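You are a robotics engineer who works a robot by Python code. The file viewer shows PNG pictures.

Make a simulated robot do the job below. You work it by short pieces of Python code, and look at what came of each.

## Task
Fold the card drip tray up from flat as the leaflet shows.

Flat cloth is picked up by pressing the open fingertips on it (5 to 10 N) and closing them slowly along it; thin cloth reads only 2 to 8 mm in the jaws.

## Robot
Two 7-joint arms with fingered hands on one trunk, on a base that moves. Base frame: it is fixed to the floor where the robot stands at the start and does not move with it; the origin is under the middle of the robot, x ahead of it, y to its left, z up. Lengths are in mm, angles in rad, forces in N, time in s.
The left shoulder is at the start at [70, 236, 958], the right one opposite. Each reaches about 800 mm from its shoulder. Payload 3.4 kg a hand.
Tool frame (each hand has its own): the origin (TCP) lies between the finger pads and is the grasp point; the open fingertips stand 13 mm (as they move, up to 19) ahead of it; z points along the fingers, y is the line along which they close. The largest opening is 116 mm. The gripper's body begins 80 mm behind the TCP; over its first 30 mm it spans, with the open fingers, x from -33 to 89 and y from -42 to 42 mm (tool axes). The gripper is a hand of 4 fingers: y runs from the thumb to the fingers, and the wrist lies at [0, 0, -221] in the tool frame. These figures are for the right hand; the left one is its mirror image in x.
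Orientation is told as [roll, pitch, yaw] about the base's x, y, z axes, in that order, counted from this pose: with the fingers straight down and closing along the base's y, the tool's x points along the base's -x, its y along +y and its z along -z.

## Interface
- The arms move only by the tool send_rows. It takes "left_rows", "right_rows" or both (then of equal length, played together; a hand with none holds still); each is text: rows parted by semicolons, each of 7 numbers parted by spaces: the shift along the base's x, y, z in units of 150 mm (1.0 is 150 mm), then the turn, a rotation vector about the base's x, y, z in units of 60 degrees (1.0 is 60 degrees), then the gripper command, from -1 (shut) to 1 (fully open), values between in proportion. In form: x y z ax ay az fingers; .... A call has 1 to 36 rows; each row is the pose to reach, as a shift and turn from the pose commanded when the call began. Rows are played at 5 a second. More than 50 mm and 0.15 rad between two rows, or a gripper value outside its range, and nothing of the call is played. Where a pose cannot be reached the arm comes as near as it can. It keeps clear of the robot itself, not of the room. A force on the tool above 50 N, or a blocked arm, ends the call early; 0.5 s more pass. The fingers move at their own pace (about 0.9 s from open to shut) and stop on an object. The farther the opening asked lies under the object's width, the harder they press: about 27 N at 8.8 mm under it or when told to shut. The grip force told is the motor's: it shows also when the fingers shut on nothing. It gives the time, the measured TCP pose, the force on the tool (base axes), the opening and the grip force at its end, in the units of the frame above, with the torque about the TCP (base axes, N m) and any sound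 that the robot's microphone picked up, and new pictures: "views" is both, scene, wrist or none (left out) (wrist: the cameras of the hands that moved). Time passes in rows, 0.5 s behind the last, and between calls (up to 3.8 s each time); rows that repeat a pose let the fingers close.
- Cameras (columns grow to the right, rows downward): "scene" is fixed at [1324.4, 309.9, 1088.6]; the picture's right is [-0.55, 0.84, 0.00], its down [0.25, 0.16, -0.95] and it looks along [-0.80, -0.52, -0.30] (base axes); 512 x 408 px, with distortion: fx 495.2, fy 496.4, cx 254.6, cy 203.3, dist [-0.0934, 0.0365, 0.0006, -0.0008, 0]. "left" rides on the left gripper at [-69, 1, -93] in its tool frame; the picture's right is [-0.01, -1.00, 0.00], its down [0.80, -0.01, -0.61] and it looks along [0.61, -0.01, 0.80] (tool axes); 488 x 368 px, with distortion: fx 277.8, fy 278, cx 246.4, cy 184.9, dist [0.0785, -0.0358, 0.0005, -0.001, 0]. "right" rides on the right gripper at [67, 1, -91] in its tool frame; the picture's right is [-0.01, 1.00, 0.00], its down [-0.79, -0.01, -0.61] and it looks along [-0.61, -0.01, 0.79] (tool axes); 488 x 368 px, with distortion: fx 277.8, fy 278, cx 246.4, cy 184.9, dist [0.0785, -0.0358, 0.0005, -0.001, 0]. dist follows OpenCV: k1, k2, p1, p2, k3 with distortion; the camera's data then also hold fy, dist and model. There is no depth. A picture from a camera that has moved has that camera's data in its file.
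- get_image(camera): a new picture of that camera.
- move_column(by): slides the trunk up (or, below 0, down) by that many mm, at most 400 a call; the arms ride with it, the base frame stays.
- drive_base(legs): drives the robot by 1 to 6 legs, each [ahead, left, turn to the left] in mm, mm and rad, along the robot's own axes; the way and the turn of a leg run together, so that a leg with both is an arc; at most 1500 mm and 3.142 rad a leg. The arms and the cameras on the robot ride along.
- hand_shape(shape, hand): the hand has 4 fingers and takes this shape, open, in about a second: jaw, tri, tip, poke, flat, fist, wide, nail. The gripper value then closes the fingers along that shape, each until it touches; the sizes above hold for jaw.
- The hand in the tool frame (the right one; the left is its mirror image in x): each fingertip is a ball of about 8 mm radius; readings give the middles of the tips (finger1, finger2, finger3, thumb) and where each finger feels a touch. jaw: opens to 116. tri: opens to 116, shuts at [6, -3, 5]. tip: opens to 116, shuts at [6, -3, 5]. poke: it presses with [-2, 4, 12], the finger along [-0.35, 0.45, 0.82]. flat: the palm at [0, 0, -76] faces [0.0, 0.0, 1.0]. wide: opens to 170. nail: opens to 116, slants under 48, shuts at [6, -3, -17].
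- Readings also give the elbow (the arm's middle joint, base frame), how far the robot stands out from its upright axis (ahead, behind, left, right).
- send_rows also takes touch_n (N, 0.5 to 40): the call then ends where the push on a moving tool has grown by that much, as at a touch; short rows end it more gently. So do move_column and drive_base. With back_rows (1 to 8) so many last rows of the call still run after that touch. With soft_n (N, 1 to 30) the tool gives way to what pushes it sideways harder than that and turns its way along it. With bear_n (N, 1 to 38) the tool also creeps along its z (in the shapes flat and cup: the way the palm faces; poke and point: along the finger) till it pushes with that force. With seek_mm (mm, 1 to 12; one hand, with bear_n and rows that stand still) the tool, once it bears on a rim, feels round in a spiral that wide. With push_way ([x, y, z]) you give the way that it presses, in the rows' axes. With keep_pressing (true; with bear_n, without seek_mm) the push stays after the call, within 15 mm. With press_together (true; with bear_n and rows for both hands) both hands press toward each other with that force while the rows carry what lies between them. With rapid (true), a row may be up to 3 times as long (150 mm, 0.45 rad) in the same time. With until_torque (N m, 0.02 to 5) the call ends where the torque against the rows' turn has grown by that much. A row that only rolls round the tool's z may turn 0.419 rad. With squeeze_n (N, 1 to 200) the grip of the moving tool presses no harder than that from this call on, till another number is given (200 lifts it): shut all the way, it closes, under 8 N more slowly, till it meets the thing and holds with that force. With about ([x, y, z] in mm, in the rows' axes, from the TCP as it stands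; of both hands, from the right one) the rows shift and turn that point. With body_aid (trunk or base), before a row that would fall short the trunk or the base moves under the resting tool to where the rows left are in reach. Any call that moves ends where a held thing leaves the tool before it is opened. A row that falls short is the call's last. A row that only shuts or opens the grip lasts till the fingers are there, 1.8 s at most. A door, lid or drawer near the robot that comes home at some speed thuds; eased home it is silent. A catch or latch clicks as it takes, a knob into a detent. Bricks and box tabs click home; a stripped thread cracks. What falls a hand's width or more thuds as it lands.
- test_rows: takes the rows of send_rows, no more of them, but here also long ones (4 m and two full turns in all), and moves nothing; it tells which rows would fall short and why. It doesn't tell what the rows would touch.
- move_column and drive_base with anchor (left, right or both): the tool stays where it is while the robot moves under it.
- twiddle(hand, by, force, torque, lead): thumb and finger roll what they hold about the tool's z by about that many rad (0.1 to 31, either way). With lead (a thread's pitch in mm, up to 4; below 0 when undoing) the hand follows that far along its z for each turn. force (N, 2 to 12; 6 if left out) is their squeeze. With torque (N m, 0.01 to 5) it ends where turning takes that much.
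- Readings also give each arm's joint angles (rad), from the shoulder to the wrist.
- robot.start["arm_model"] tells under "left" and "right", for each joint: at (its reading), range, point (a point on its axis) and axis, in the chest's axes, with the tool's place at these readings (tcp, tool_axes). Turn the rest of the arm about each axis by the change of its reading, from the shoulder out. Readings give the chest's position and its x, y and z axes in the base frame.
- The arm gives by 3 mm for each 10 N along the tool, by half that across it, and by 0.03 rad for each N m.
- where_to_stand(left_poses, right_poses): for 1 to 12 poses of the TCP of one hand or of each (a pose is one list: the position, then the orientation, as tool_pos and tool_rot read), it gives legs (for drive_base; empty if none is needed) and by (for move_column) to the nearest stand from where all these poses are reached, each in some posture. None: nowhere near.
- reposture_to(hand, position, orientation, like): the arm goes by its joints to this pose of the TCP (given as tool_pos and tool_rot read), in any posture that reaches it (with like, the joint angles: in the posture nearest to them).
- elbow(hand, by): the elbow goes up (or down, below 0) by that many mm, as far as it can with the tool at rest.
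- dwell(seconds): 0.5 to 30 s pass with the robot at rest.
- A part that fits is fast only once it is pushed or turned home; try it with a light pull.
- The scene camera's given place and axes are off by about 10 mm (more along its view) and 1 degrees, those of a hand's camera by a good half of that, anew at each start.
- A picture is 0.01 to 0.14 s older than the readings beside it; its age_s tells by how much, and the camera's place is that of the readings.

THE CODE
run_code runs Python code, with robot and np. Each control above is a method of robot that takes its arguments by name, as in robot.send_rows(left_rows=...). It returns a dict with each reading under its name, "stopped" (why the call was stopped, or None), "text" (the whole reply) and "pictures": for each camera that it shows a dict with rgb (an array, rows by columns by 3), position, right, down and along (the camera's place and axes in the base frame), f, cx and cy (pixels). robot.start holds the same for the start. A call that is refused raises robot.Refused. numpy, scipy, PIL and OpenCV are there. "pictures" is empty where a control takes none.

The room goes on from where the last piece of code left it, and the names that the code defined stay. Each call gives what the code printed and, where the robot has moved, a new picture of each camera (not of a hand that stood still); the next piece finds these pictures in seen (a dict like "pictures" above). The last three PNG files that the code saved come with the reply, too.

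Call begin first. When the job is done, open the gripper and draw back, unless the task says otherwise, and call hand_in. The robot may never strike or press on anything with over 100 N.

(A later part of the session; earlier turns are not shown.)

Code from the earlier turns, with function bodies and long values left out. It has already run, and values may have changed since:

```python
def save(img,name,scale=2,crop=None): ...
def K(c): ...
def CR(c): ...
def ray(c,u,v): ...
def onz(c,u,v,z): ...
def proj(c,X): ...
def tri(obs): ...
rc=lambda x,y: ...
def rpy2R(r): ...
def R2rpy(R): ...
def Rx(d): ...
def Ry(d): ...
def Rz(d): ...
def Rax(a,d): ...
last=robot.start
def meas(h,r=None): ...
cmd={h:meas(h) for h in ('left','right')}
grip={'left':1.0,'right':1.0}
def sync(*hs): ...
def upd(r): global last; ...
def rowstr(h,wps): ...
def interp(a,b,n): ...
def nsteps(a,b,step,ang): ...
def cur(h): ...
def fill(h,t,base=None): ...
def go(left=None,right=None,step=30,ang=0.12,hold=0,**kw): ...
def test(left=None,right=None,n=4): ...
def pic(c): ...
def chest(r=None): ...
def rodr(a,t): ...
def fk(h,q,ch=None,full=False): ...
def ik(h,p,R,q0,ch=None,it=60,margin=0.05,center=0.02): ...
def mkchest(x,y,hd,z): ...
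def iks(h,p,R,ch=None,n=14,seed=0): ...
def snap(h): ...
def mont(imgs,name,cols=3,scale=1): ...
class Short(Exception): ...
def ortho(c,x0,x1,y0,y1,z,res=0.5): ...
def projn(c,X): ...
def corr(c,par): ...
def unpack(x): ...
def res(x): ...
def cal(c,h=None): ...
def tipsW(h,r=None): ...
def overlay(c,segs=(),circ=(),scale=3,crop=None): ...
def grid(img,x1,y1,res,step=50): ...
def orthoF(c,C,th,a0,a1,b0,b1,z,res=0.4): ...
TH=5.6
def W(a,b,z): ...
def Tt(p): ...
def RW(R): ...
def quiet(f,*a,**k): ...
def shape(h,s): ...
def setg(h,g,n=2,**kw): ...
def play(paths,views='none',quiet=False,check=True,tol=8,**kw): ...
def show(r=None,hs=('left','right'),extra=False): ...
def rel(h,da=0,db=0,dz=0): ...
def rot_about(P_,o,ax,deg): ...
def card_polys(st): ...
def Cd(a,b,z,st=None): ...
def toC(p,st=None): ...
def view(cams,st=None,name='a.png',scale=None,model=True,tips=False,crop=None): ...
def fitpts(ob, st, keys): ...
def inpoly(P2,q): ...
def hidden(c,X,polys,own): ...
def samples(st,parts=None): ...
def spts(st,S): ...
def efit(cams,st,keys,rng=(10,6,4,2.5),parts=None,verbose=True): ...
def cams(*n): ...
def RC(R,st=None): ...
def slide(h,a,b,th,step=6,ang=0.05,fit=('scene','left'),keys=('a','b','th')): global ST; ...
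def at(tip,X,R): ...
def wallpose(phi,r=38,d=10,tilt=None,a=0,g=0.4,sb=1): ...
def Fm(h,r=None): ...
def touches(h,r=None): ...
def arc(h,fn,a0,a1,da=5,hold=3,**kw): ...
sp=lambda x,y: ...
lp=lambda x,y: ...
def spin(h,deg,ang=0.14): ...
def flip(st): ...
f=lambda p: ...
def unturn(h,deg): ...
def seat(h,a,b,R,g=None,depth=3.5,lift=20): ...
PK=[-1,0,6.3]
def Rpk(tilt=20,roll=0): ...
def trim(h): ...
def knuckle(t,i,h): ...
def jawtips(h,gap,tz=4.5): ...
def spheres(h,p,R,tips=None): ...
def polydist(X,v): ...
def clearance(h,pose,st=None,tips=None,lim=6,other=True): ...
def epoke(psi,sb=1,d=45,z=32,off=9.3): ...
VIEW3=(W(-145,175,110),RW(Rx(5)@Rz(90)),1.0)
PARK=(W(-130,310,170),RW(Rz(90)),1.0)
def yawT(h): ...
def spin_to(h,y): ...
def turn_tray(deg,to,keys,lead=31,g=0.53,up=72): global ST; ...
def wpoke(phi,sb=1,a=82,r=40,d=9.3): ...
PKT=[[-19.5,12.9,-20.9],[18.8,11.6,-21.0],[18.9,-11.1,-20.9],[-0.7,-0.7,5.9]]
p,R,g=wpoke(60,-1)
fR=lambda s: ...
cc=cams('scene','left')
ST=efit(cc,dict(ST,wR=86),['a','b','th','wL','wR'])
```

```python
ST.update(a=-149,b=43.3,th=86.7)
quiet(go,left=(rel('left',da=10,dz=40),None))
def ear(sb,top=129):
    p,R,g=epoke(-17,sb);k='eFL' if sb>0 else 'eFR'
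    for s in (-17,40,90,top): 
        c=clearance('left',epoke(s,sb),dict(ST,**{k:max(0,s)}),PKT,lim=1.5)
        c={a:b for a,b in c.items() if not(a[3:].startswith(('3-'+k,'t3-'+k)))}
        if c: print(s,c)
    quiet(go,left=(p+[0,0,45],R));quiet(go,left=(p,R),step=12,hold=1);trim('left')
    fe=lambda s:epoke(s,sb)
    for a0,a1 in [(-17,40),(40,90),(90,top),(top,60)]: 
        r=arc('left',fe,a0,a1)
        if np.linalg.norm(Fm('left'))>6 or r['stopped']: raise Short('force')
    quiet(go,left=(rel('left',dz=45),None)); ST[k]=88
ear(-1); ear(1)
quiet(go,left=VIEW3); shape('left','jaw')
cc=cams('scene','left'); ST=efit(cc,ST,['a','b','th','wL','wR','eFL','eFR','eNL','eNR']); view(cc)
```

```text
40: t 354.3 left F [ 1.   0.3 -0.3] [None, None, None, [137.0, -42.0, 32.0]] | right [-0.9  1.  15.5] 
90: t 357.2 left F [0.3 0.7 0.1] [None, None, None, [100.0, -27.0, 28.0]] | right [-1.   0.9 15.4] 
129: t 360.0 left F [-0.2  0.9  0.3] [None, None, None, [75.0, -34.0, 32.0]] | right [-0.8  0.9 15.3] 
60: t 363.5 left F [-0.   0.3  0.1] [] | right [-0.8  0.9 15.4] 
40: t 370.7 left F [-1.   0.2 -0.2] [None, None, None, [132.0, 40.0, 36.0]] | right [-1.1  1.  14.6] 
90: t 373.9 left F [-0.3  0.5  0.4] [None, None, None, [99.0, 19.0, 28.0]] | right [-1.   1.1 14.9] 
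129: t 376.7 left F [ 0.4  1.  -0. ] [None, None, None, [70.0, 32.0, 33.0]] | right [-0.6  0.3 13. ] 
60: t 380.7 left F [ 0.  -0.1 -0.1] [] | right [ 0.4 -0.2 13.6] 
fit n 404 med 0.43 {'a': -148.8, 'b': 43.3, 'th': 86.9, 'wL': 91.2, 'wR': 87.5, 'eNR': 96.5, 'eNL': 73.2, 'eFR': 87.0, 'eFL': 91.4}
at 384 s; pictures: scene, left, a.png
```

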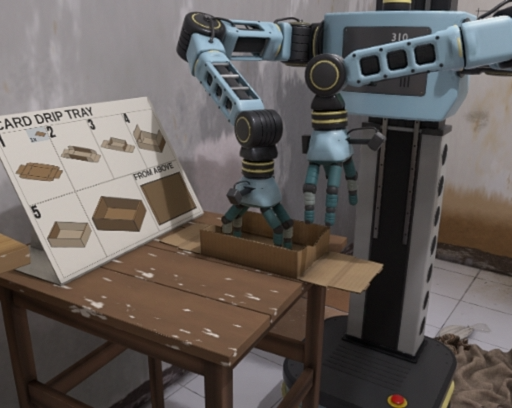

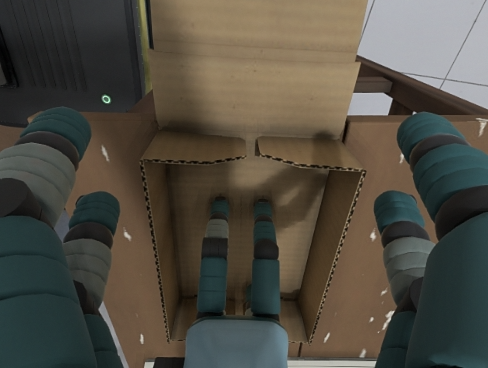

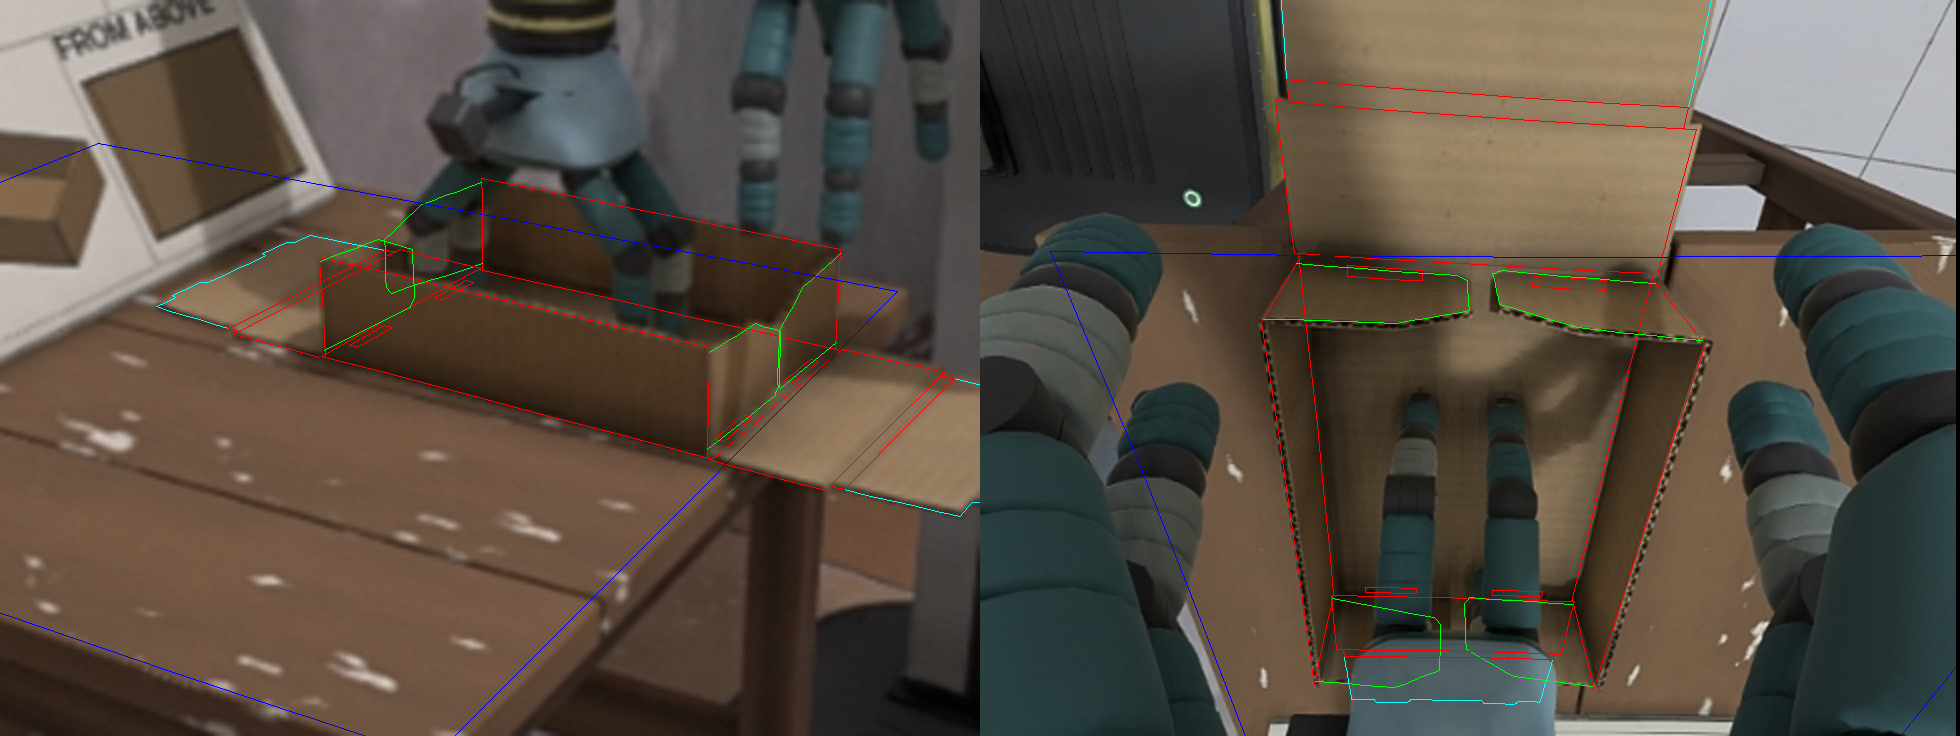

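```python
ST.update(eNL=87,eNR=89)
def endpose(phi,r=94,d=9.3,g=-0.85):
    t=np.interp(phi,[0,45,90],[68,58,40]);R=RC(Ry(t));f=np.radians(phi)
    X=Cd(103+r*np.cos(f)+d*np.sin(f),0,r*np.sin(f)-d*np.cos(f))
    return (at([19,0,4],X,R),R,g)
JT=jawtips('left',9,4)
for ph in (-12,0,30,60,90,97): print(ph,clearance('left',endpose(ph),dict(ST,nF=np.clip(ph,0,90)),JT))
p,R,g=endpose(-14)
quiet(go,left=(W(-145,300,110),None))
quiet(go,left=(p+Rz(TH)@np.array([0,70,50]),R,g))
quiet(go,left=(p+Rz(TH)@np.array([0,60,-5]),R,g))
quiet(go,left=(p,R,g),step=15,hold=1);print(trim('left'))
for a0,a1 in [(-14,10),(10,30),(30,60),(60,80)]: 
    r=arc('left',endpose,a0,a1,da=4)
    if np.linalg.norm(Fm('left'))>8 or r['stopped']: break
ST['nF']=75
view(cams('scene','left'),tips=True,crop=(150,135,395,319))
```

```text
-12 {}
0 {'dist1-fF': -8.2, 'dist2-fF': -8.2, 'tip1-fF': 0.0, 'tip2-fF': 0.0}
30 {'dist1-fF': -0.6, 'dist2-fF': -0.6, 'tip1-fF': 0.0, 'tip2-fF': 0.0}
60 {'tip1-fF': 0.0, 'tip2-fF': 0.0, 'dist1-fF': 1.8, 'dist2-fF': 1.8}
90 {'tip1-fF': 0.0, 'tip2-fF': 0.0, 'dist1-fF': 3.6, 'dist2-fF': 3.6}
97 {'dist1-fF': -7.9, 'dist2-fF': -7.9, 'tip1-fF': -7.0, 'tip2-fF': -7.0}
1.7
10: t 394.7 left F [ 0.4  0.1 -0.4] [None, [212.0, 25.0, 21.0], None, None] | right [ 0.1  0.5 12. ] 
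30: t 396.9 left F [ 0.2 -0.1 -1.5] [None, [187.0, 13.0, 44.0], [187.0, -12.0, 45.0], None] | right [ 0.3  1.  13. ] 
60: t 399.7 left F [-0.2  1.1 -0.9] [None, [152.0, 11.0, 74.0], None, None] | right [ 0.3  0.5 13.1] 
80: t 402.3 left F [0.5 0.8 0.2] [None, [119.0, 14.0, 88.0], None, None] | right [ 0.   0.8 13. ]
at 402 s; pictures: scene, left, a.png
```

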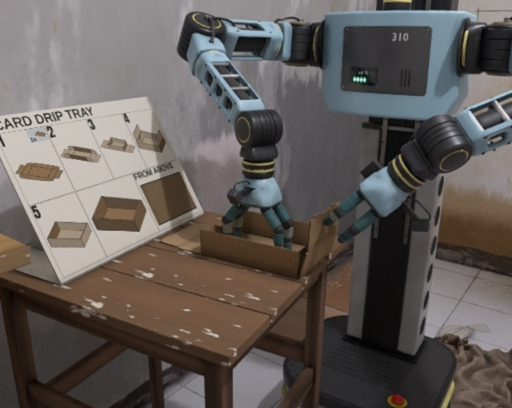

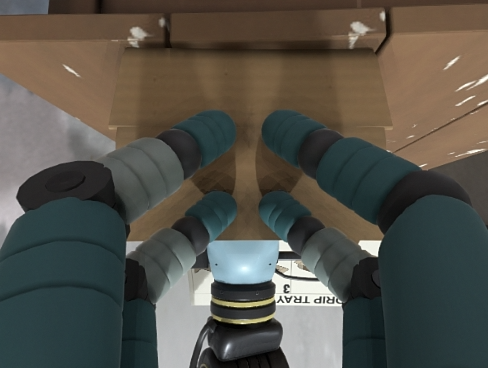

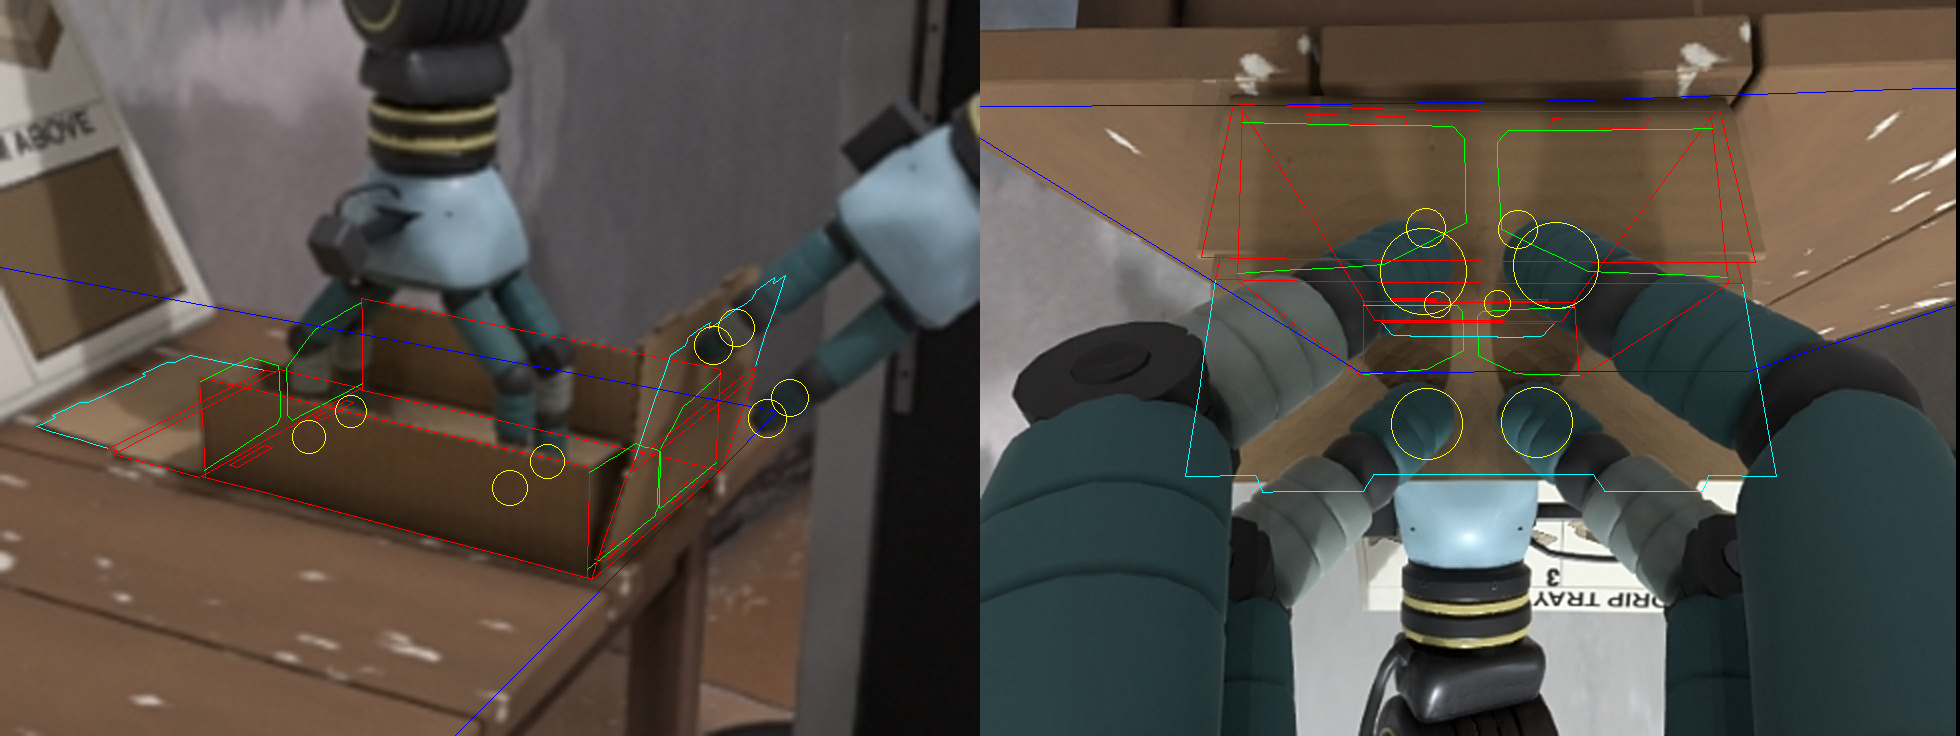

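```python
for a0,a1 in [(80,90),(90,96),(96,101)]: 
    r=arc('left',endpose,a0,a1,da=3)
    if np.linalg.norm(Fm('left'))>5 or r['stopped']: break
c1=cams('scene')[0]; s1=efit([c1],dict(ST,nF=90,sF=10,fF=5),['nF','sF','fF'],parts=['nF','fF'])
arc('left',endpose,a1,40,da=5)
c2=cams('scene')[0]; ST=efit([c2],dict(ST,nF=58,sF=3,fF=3),['nF','sF','fF'],parts=['nF','fF'],rng=(16,10,6,4))
def ov(c,st,crop=(230,180,400,320),scale=5): return overlay(c,[(v,'red' if k[0] in 'bwsn' else ('lime' if k[0]=='e' else 'cyan')) for k,v in card_polys(st).items()],scale=scale,crop=crop)
mont([ov(c1,s1),ov(c2,ST)],'a.png',2)
```

```text
90: t 404.2 left F [-0.1  0.7 -0.1] [None, [103.0, 15.0, 90.0], None, None] | right [-0.3  0.4 13.2] 
96: t 405.3 left F [-0.3  1.8  0.2] [None, [93.0, 12.0, 90.0], [93.0, -15.0, 89.0], None] | right [ 0.1  0.7 12.7] 
101: t 406.8 left F [0.2 2.3 0.4] [None, [84.0, 14.0, 90.0], [84.0, -12.0, 90.0], None] | right [-0.5  0.6 12.8] 
fit n 34 med 0.12 {'a': -148.8, 'b': 43.3, 'th': 86.9, 'wL': 91.2, 'wR': 87.5, 'eNR': 89, 'eNL': 87, 'eFR': 87.0, 'eFL': 91.4, 'nF': 87.4, 'sF': 35.7, 'fF': -4.6}
40: t 410.6 left F [-0.1  0.2 -0. ] [] | right [ 0.4  0.1 13.1] 
fit n 53 med 0.13 {'a': -148.8, 'b': 43.3, 'th': 86.9, 'wL': 91.2, 'wR': 87.5, 'eNR': 89, 'eNL': 87, 'eFR': 87.0, 'eFL': 91.4, 'nF': 61.9, 'sF': -2.2, 'fF': 10.8}
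at 411 s; pictures: scene, left, a.png
```

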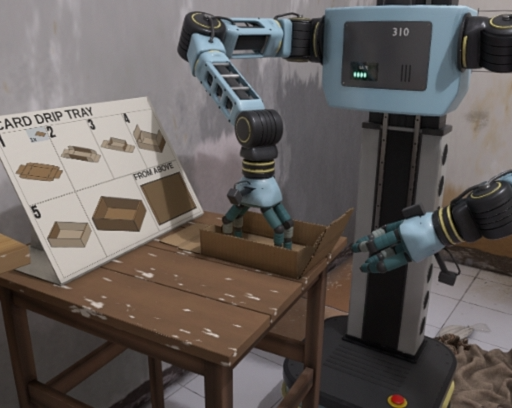

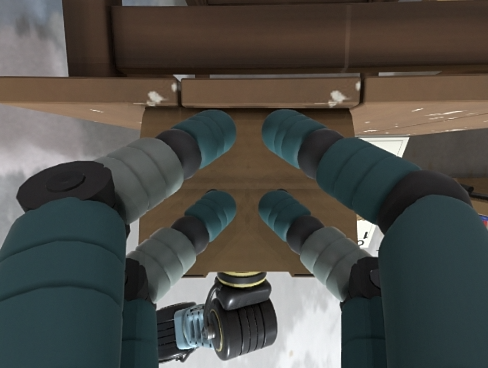

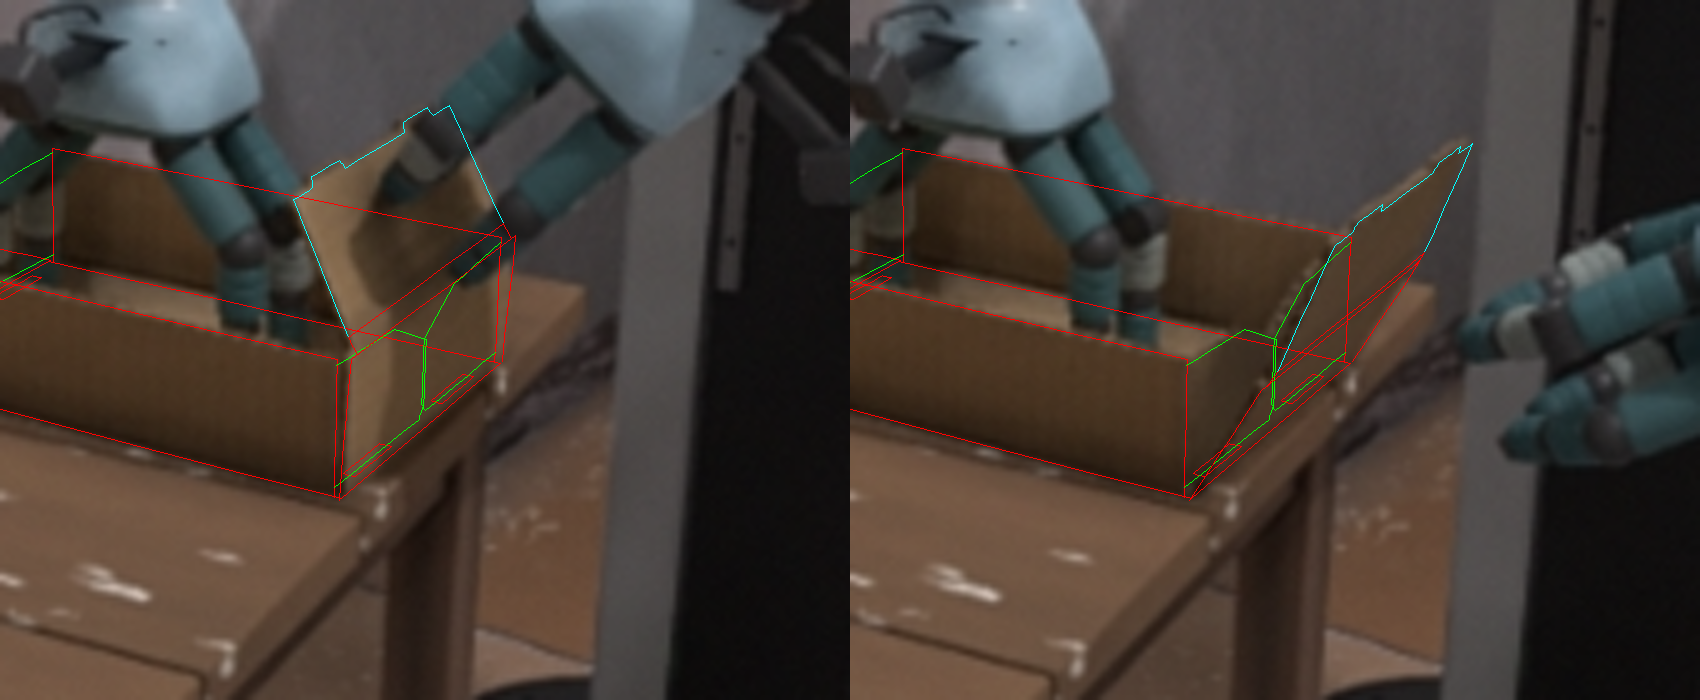

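```python
ST.update(sF=4,fF=4)
quiet(go,left=(rel('left',db=50,dz=40),None))
def turn_tray(deg,to,lead=29,g=0.53,up=72):
    global ST
    quiet(go,left=PARK)
    if toC(cmd['right'][0])[2]<25: quiet(go,right=(rel('right',dz=8),None),step=4)
    pc=toC(cmd['right'][0]); quiet(go,right=(Cd(pc[0],pc[1],up),None),step=15)
    s=np.sign(deg);y=ST['th']+90+s*lead
    c=[y+180*k for k in range(-3,3) if -35<y+180*k<275 and -35<y+180*k+deg+s*8<275]
    y=min(c,key=lambda v:abs(v-yawT('right')))
    quiet(go,right=(Cd(0,0,up),None)); spin_to('right',y)
    quiet(go,right=(None,None,g),hold=4); trim('right')
    print('pre',clearance('right',(Cd(0,0,12),cmd['right'][1]),lim=3))
    quiet(seat,'right',0,0,cmd['right'][1],depth=-4); print('seated F',Fm('right').round(1),touches('right'))
    th1=ST['th']+deg
    slide('right',-145,58,ST['th']+deg/2+s*8,ang=0.07,fit=None)
    ST['th']-=s*8
    cc=cams('scene','left'); ST=efit(cc,ST,['a','b','th'],rng=(16,10,6,4,2.5)); print(toC(cmd['right'][0]))
    slide('right',to[0],to[1],th1,ang=0.07,fit=None)
    cc=cams('scene','left'); ST=efit(cc,ST,['a','b','th'],rng=(16,10,6,4,2.5))
    if abs(deg)>135: ST=flip(ST)
    print(toC(tipsW('right')))
    unturn('right',-8*s)
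turn_tray(183,(-145,44))
cc=cams('scene','left'); ST=efit(cc,ST,['a','b','th','wL','wR']); view(cc)
```

```text
pre {'tip2-base': 1.0, 'tip1-base': 1.4, 'tip3-base': 1.5, 'tip0-base': 2.5}
seated F [ 0.1  0.1 -0.2] []
t 432.8 stopped: None
  right T [-145.9   56.7   13.7] [0.003, 0.001, 2.283] F [-0.2 -0.2 -0.1] M [0.02, -0.01, 0.02] gap 127.1 gf 0.1
fit n 432 med 0.35 {'a': -143.3, 'b': 55.2, 'th': 177.6, 'wL': 91.2, 'wR': 87.5, 'eNR': 89, 'eNL': 87, 'eFR': 87.0, 'eFL': 91.4, 'nF': 61.9, 'sF': 4, 'fF': 4}
[ 1.82 -2.73 14.48]
t 438.1 stopped: None
  right T [-148.5   43.2   13. ] [0.0, -0.001, -2.386] F [-0.3  0.1 -0.3] M [0.01, 0.01, -0.06] gap 127.1 gf 0.0
fit n 404 med 0.3 {'a': -149.5, 'b': 45.2, 'th': 270.5, 'wL': 91.2, 'wR': 87.5, 'eNR': 89, 'eNL': 87, 'eFR': 87.0, 'eFL': 91.4, 'nF': 61.9, 'sF': 4, 'fF': 4}
[[-49.21 -60.49  13.65]
 [-72.01 -29.96  12.58]
 [ 44.7   58.6   12.18]
 [ 68.09  28.27  12.75]]
fit n 430 med 0.32 {'a': -149.1, 'b': 45.2, 'th': 90.7, 'wR': 91.8, 'wL': 90.4, 'eFL': 89, 'eFR': 87, 'eNL': 87.0, 'eNR': 91.4, 'nN': 61.9, 'sN': 4, 'fN': 4}
at 439 s; pictures: scene, right, left, a.png
```

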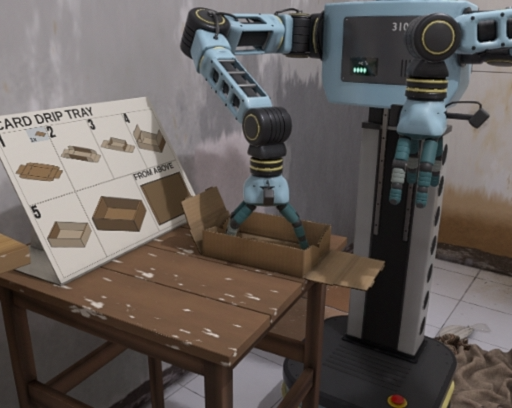

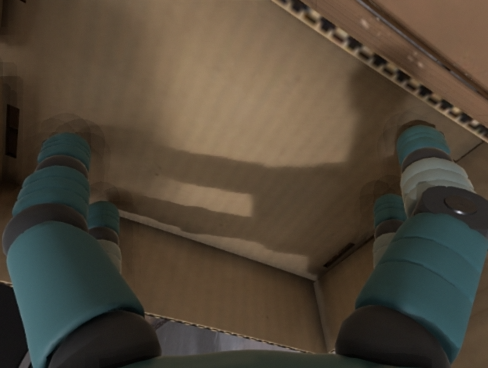

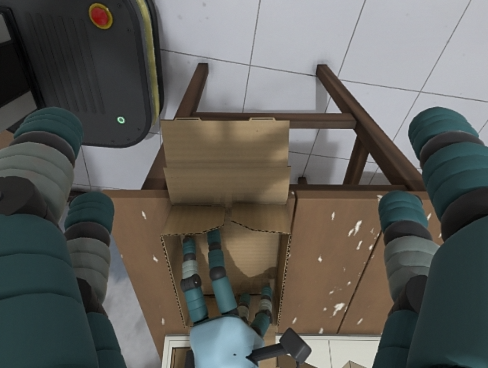

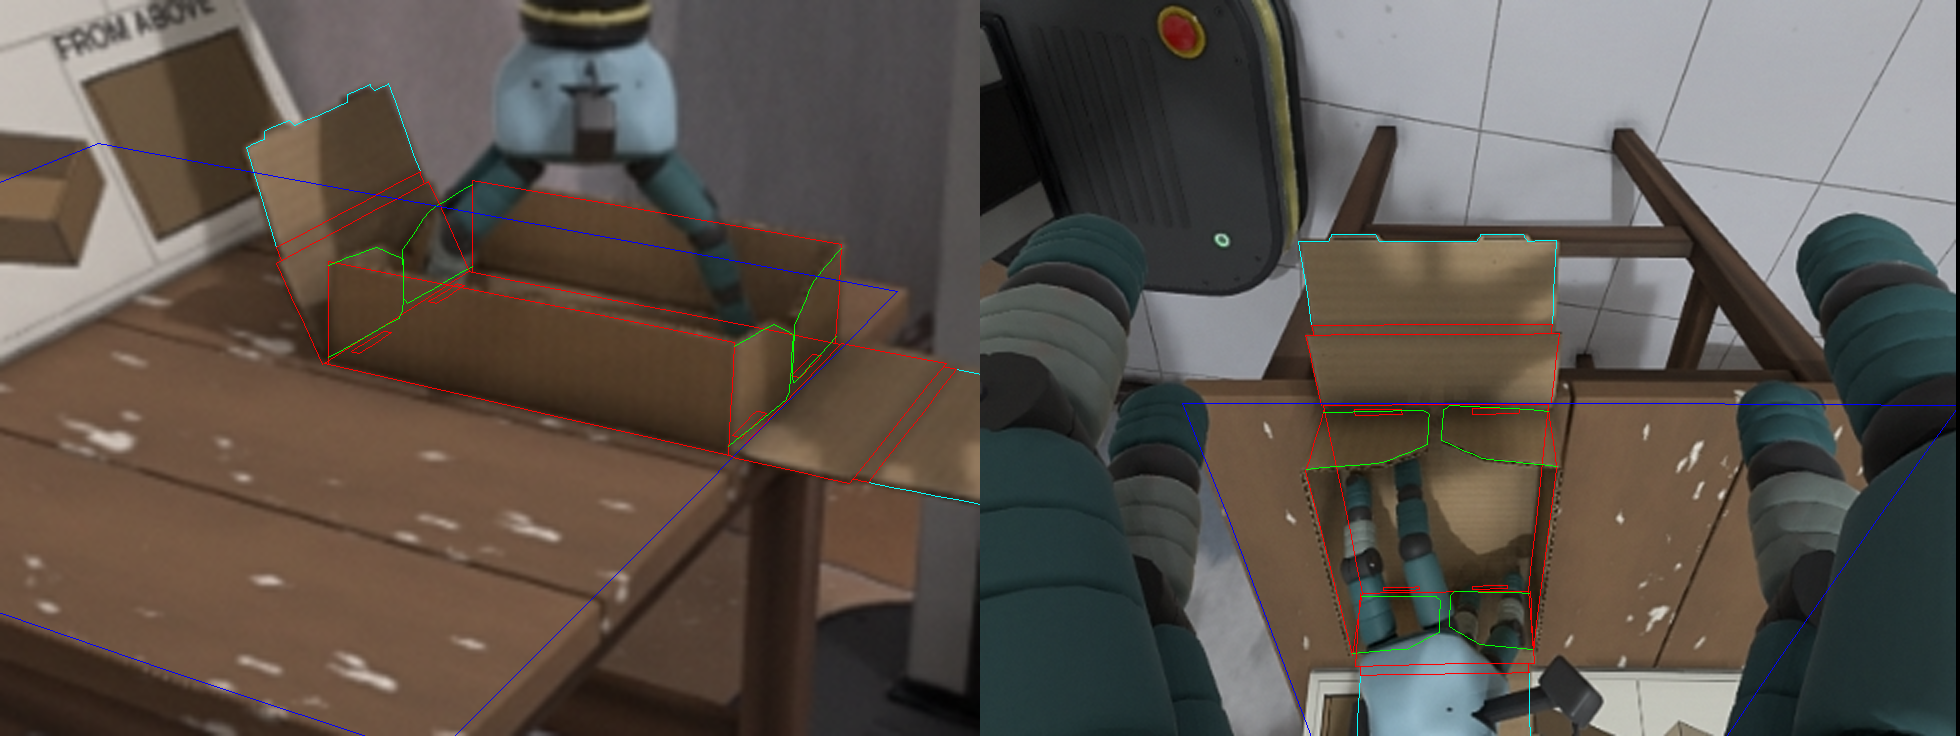

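```python
quiet(go,right=(Cd(0,0,26),RC(Rz(90)),0.04),hold=4)
trim('right')
print(clearance('right',(Cd(-30,0,13),RC(Rz(90))),lim=8),last['right_finger_gap'])
seat('right',-30,0,RC(Rz(90)),depth=3.5)
slide('right',-152,28,90,step=3)
print(toC(tipsW('right')))
go(right=(rel('right',dz=-2.5),None),hold=2)
```

```text
{'tip0-base': -1.8, 'tip3-base': -1.4, 'tip1-base': -0.9, 'tip2-base': -0.6, 'tip0-table': 0.7, 'tip3-table': 1.1, 'tip1-table': 1.6, 'tip2-table': 1.8, 'dist0-eNR': 3.2, 'dist0-base': 5.9, 'dist1-eNL': 6.2, 'dist3-base': 6.3, 'prox0-eNR': 6.4, 'dist1-base': 6.7, 'dist2-base': 7.0} 87.9
t 445.2 stopped: None
  right T [-149.4   15.2   13.2] [0.002, 0.0, -3.032] F [-0.1 -0.2  3.6] M [-0.05, -0.08, -0.02] gap 87.5 gf 0.0 right_touch:[[18.9, 57.3, 12.5], None, None, [17.7, -55.1, 12.4]]
t 447.4 stopped: None
  right T [-153.1   -0.3   12.1] [-0.001, 0.001, -3.042] F [0.  2.4 6.7] M [-0.03, -0.1, 0.02] gap 88.4 gf 0.1 right_touch:[[18.3, 57.4, 11.3], None, None, [17.4, -56.7, 12.4]]
fit n 434 med 0.37 {'a': -151.1, 'b': 33.8, 'th': 90.4, 'wR': 91.8, 'wL': 90.4, 'eFL': 89, 'eFR': 87, 'eNL': 87.0, 'eNR': 91.4, 'nN': 61.9, 'sN': 4, 'fN': 4}
[[-85.34 -16.5    7.93]
 [-85.74  22.1    8.39]
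 [ 18.55  20.87   9.1 ]
 [ 17.96 -16.93   8.04]]
t 448.4 stopped: None
  right T [-152.8   -0.8   12. ] [0.0, 0.001, -3.043] F [-0.9  1.7 11.1] M [-0.05, 0.01, -0.03] gap 85.3 gf 0.0 right_touch:[[22.6, 56.7, 12.3], [-16.8, 56.8, 12.4], [-18.1, -56.7, 12.2], [20.8, -55.1, 12.3]]
at 448 s; pictures: scene, right
```

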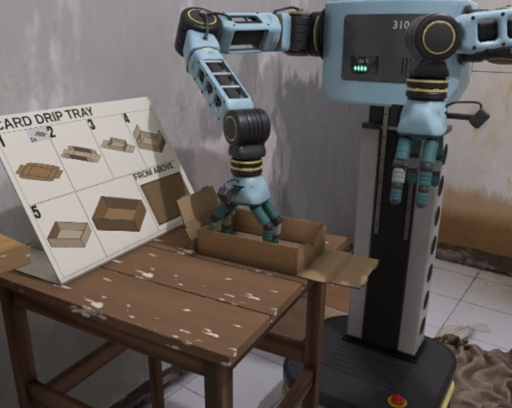

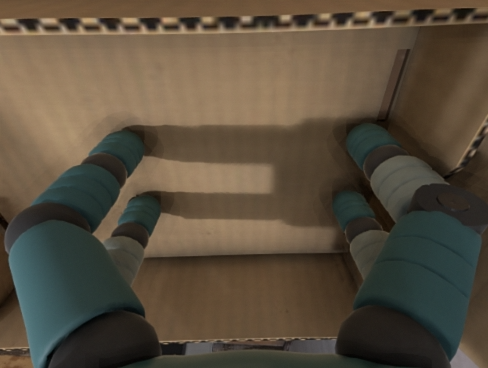

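```python
p,R,g=endpose(-14)
print(clearance('left',(p,R),None,JT,lim=10))
quiet(go,left=(p+Rz(TH)@np.array([0,70,50]),R,g))
quiet(go,left=(p+Rz(TH)@np.array([0,60,-5]),R,g))
quiet(go,left=(p,R,g),step=15,hold=1);print(trim('left'))
for a0,a1 in [(-14,30),(30,80),(80,93),(93,98),(98,45)]: 
    r=arc('left',endpose,a0,a1,da=4)
    if np.linalg.norm(Fm('left'))>8 or r['stopped']: break
ST.update(nF=62,sF=3,fF=3)
quiet(go,left=(rel('left',db=20,dz=70),None))
VIEW4=(W(-150,150,150),RW(Rx(8)@Rz(90)),1.0)
print(clearance('left',VIEW4,None,jawtips('left',116),lim=20))
quiet(go,left=VIEW4,hold=2)
cc=cams('scene','left'); ST=efit(cc,ST,['a','b','th','wL','wR','eFL','eFR','nF','fF']); view(cc)
```

```text
{}
1.6
30: t 458.1 left F [ 0.   0.  -1.5] [None, [187.0, 11.0, 46.0], [187.0, -13.0, 46.0], None] | right [ 0.6  0.7 12.1] 
80: t 461.7 left F [ 0.4  1.1 -0.1] [None, [119.0, 13.0, 88.0], None, None] | right [ 0.1  0.7 12.3] 
93: t 463.7 left F [-0.1  0.9 -0.2] [None, [100.0, 13.0, 90.0], None, None] | right [ 0.2  0.1 12.6] 
98: t 464.8 left F [-0.1  2.2 -0.4] [None, [91.0, 12.0, 90.0], None, None] | right [ 0.   0.3 12.2] 
45: t 468.3 left F [-0.  -0.1  0.2] [] | right [ 0.  -0.1 12.8] 
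{}
fit n 388 med 0.4 {'a': -151.5, 'b': 34.0, 'th': 90.4, 'wR': 91.6, 'wL': 87.1, 'eFL': 91.2, 'eFR': 86.9, 'eNL': 87.0, 'eNR': 91.4, 'nN': 61.9, 'sN': 4, 'fN': 4, 'nF': 62.1, 'sF': 3, 'fF': -0.0}
at 473 s; pictures: scene, right, left, a.png
```

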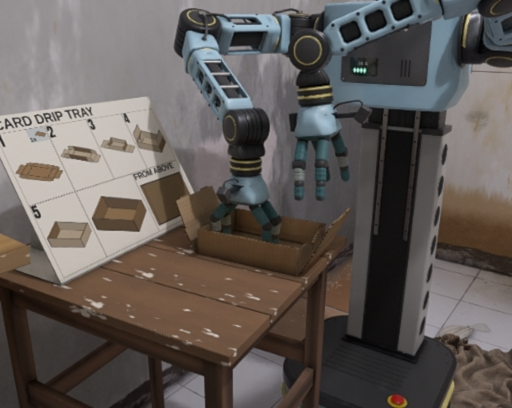

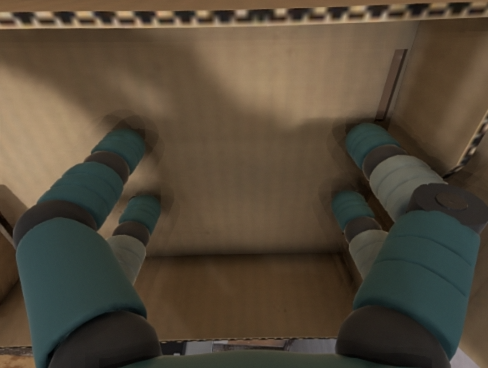

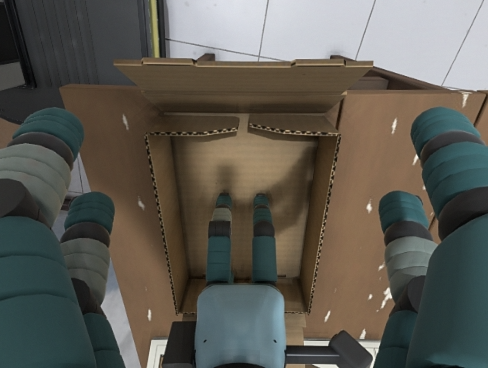

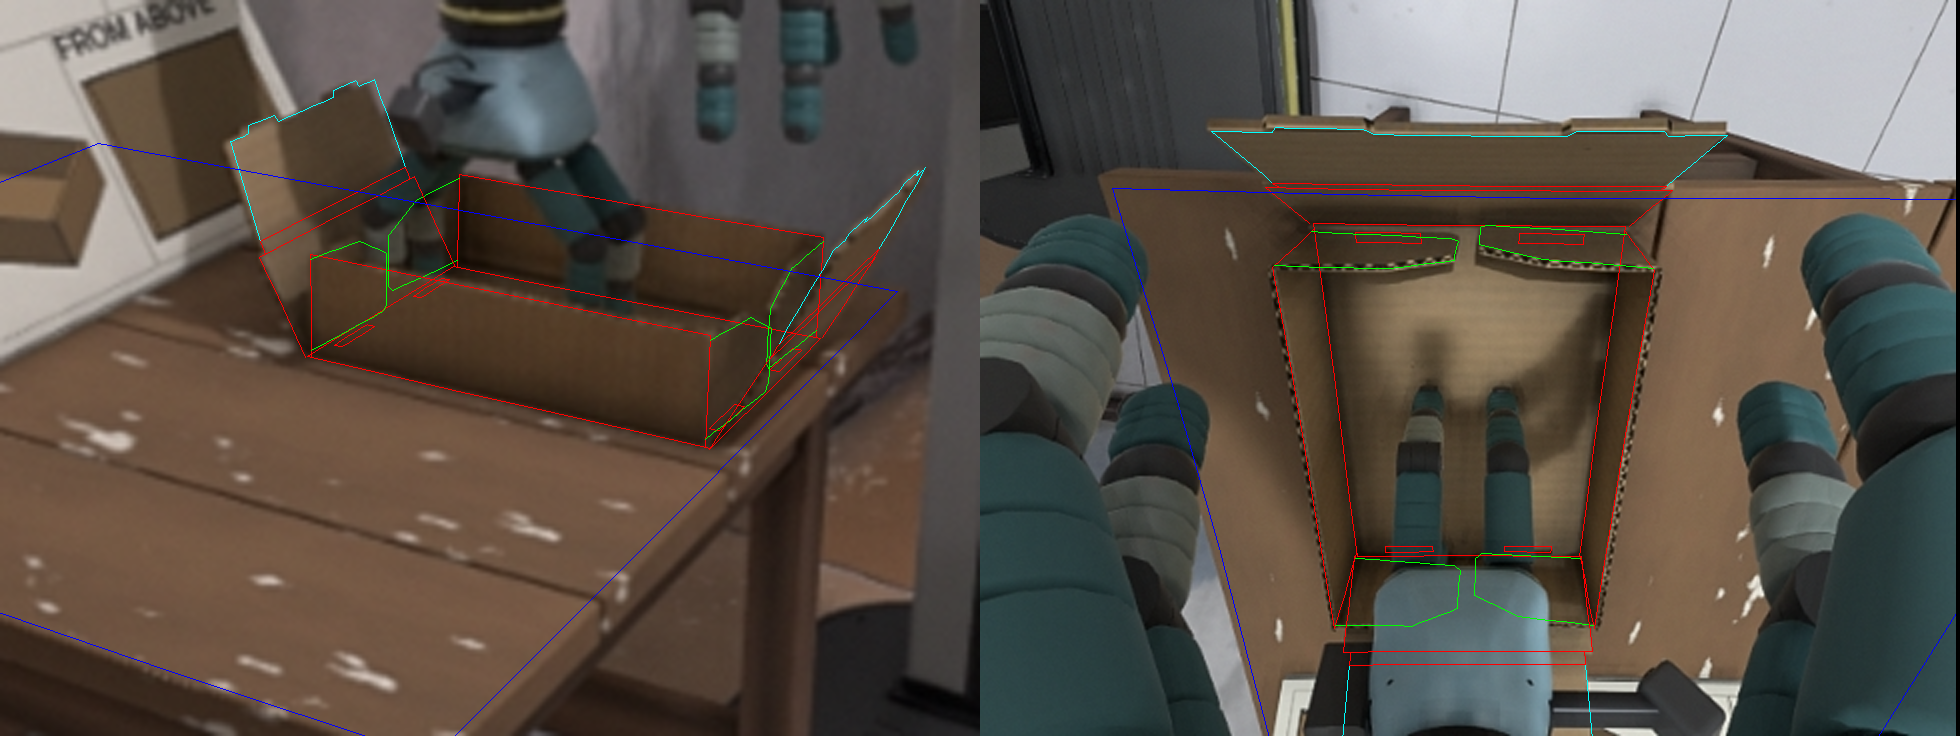

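```python
ST.update(wL=89,wR=90.5,fF=3)
def rollgeom(s,rf=34,sq=0):
    # s<0: end wall at 90+s ; s>=0: flap angle
    if s<0:
        f=np.radians(90+s);r=58.5+rf;I=np.array([103+r*np.cos(f)+9.3*np.sin(f),r*np.sin(f)-9.3*np.cos(f)])
    else:
        f=np.radians(s);u=np.array([-np.sin(f),np.cos(f)]);n=np.array([np.cos(f),np.sin(f)]);off=9.3+np.interp(s,[30,70,110,150],[0,1.2,1.2,0])
        I=(np.array([103,52])+(rf+6.5)*u if s<=90 else np.array([96.5,52])+rf*u)+off*n
    t=np.interp(s,[-40,0,45,65,80,90,110,135,160,180],[60,42,32,27,23,19,12,8,3.5,0])
    if s<=85: sep=56
    else: sep=min(56,(112.3+np.interp(s,[85,110],[2.5,0])-I[0])/np.cos(np.radians(t)))
    return I,t,sep-sq
def rollpose(s,sep=None,**k):
    I,t,sp_=rollgeom(s,**k);sep=sp_ if sep is None else sep
    R=RC(Ry(t)@Rz(-90));gap=sep-16
    return (at([0,-sep/2,4],Cd(I[0],0,I[1]),R),R,float(np.clip(2*gap/116-1,-1,1)))
def rollst(s): return dict(ST,nF=min(90,max(62,90+s)),sF=np.clip(s,0,90),fF=max(0,s-90))
for s in (-38,-25,0,30,60,80,90,100,110,120,135,150,165,180):
    I,t,sep=rollgeom(s)
    c=clearance('left',rollpose(s),rollst(s),jawtips('left',sep-16,4),lim=3)
    c={k:v for k,v in c.items() if not k.startswith(('tip3','dist3','tip0','dist0')) or 'hand' in k}
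    print(s,I.round(0),t,round(sep),c, clearance('right',meas('right'),rollst(s),lim=6,other=False).get('prox2-fF'))
```

```text
-38 [167.  67.] 59.1 56 {} None
-25 [151.  80.] 53.25 56 {'dist2-fF': -0.8, 'tip2-fF': 0.0} None
0 [112.  92.] 42.0 56 {'tip2-fF': 0.0, 'dist2-fF': 1.3} None
30 [91. 92.] 35.333333333333336 56 {'tip2-fF': 0.0} None
60 [73. 81.] 28.25 56 {'tip2-fF': 0.9} None
80 [65. 69.] 23.0 56 {'tip2-fF': 1.2} None
90 [62. 62.] 19.0 55 {'tip2-fF': 1.2, 'tip1-nF': 2.0} None
100 [61. 56.] 15.5 54 {'tip1-nF': 1.0, 'tip2-fF': 1.3} None
110 [61. 50.] 12.0 52 {'tip1-nF': 0.0, 'tip2-fF': 1.3} None
120 [62. 44.] 10.4 51 {'tip1-nF': 0.0, 'tip2-fF': 0.9} None
135 [66. 35.] 8.0 47 {'tip1-nF': 0.1, 'tip2-fF': 0.5} None
150 [71. 27.] 5.300000000000001 41 {'tip2-fF': 0.0, 'tip1-nF': 0.0, 'prox3-otherhand': 1.0, 'prox2-otherhand': 1.1, 'dist3-otherhand': 2.2, 'dist2-otherhand': 2.3} None
165 [79. 22.] 2.625 34 {'tip1-nF': 0.0, 'tip2-fF': 0.1, 'prox2-otherhand': 0.8, 'prox3-otherhand': 0.8} None
180 [87. 18.] 0.0 25 {'tip2-fF': 0.0, 'tip1-nF': 0.1, 'tip2-eFL': 3.0} None
at 473 s; pictures: none, as the robot has not moved
```

```python
def roll(s0,s1,ds=5,hold=3,**kw):
    n=int(np.ceil(abs(s1-s0)/ds));path=[];sep=(grip['left']+1)*58+16
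    for k in range(n):
        s=s0+(s1-s0)*(k+1)/n;w=rollgeom(s)[2]
        if abs(w-sep)>=3.3: sep=w
        path.append(rollpose(s,sep))
    r=play({'left':path+[path[-1]]*hold},quiet=True,**kw)
    print(f'{s1}: t',r['time_s'],'F',Fm('left').round(1),'gap',r['left_finger_gap'],'gf',r['left_grip_force'],touches('left'),'| R',Fm('right').round(1),r['stopped'] or '')
    return r
p,R,g=rollpose(-40)
quiet(go,left=(W(-150,270,160),None))
quiet(go,left=(p+Rz(TH)@np.array([0,40,40]),R,g))
quiet(go,left=(p,R,g),step=12,hold=2);print(trim('left'),last['left_fingertips']);show(hs=['left'],extra=True)
for s0,s1 in [(-40,-15),(-15,0),(0,30),(30,60)]:
    r=roll(s0,s1,ds=4 if s0<0 else 6)
    if np.linalg.norm(Fm('left'))>10 or r['stopped']: break
cc=cams('scene','left','right'); view(cc,rollst(s1),crop=(150,135,395,319))
```

```text
0.9 [[-19.2, 26.7, 3.6], [20.0, 28.0, 4.6], [19.2, -28.1, 5.5], [-18.9, -28.3, 5.3]]
t 481.8 stopped: None
  left T [-152.4  220.3   42. ] [-1.044, 0.002, 0.102] F [ 0.5 -0.  -0.1] M [0.02, -0.01, 0.0] gap 39.4 gf 0.1
    q [1.056, 1.002, -1.712, 1.696, -0.569, 0.559, -1.724] elbow [350.2, 379.8, 1034.1] tipsT [[-133.3, 230.7, 17.0], [-172.5, 230.3, 15.5], [-171.5, 201.4, 63.5], [-133.4, 201.6, 63.7]]
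-15: t 484.4 F [ 0.2  0.6 -0.5] gap 39.1 gf 0.0 [None, None, [126.0, 17.0, 88.0], None] | R [ 0.6  0.2 11.8] 
0: t 485.9 F [0.3 1.  0.1] gap 39.8 gf 0.0 [None, None, None, [105.0, -16.0, 88.0]] | R [ 0.1 -0.3 12.3] 
30: t 488.1 F [-0.5  3.   0.6] gap 40.1 gf 0.0 [None, None, [84.0, 22.0, 88.0], [83.0, -15.0, 89.0]] | R [ 1.1  0.1 11.5] 
60: t 490.3 F [0.1 1.9 1.8] gap 40.6 gf 0.0 [None, None, [66.0, 18.0, 75.0], None] | R [ 0.6  0.3 11.6]
at 490 s; pictures: scene, right, left, a.png
```

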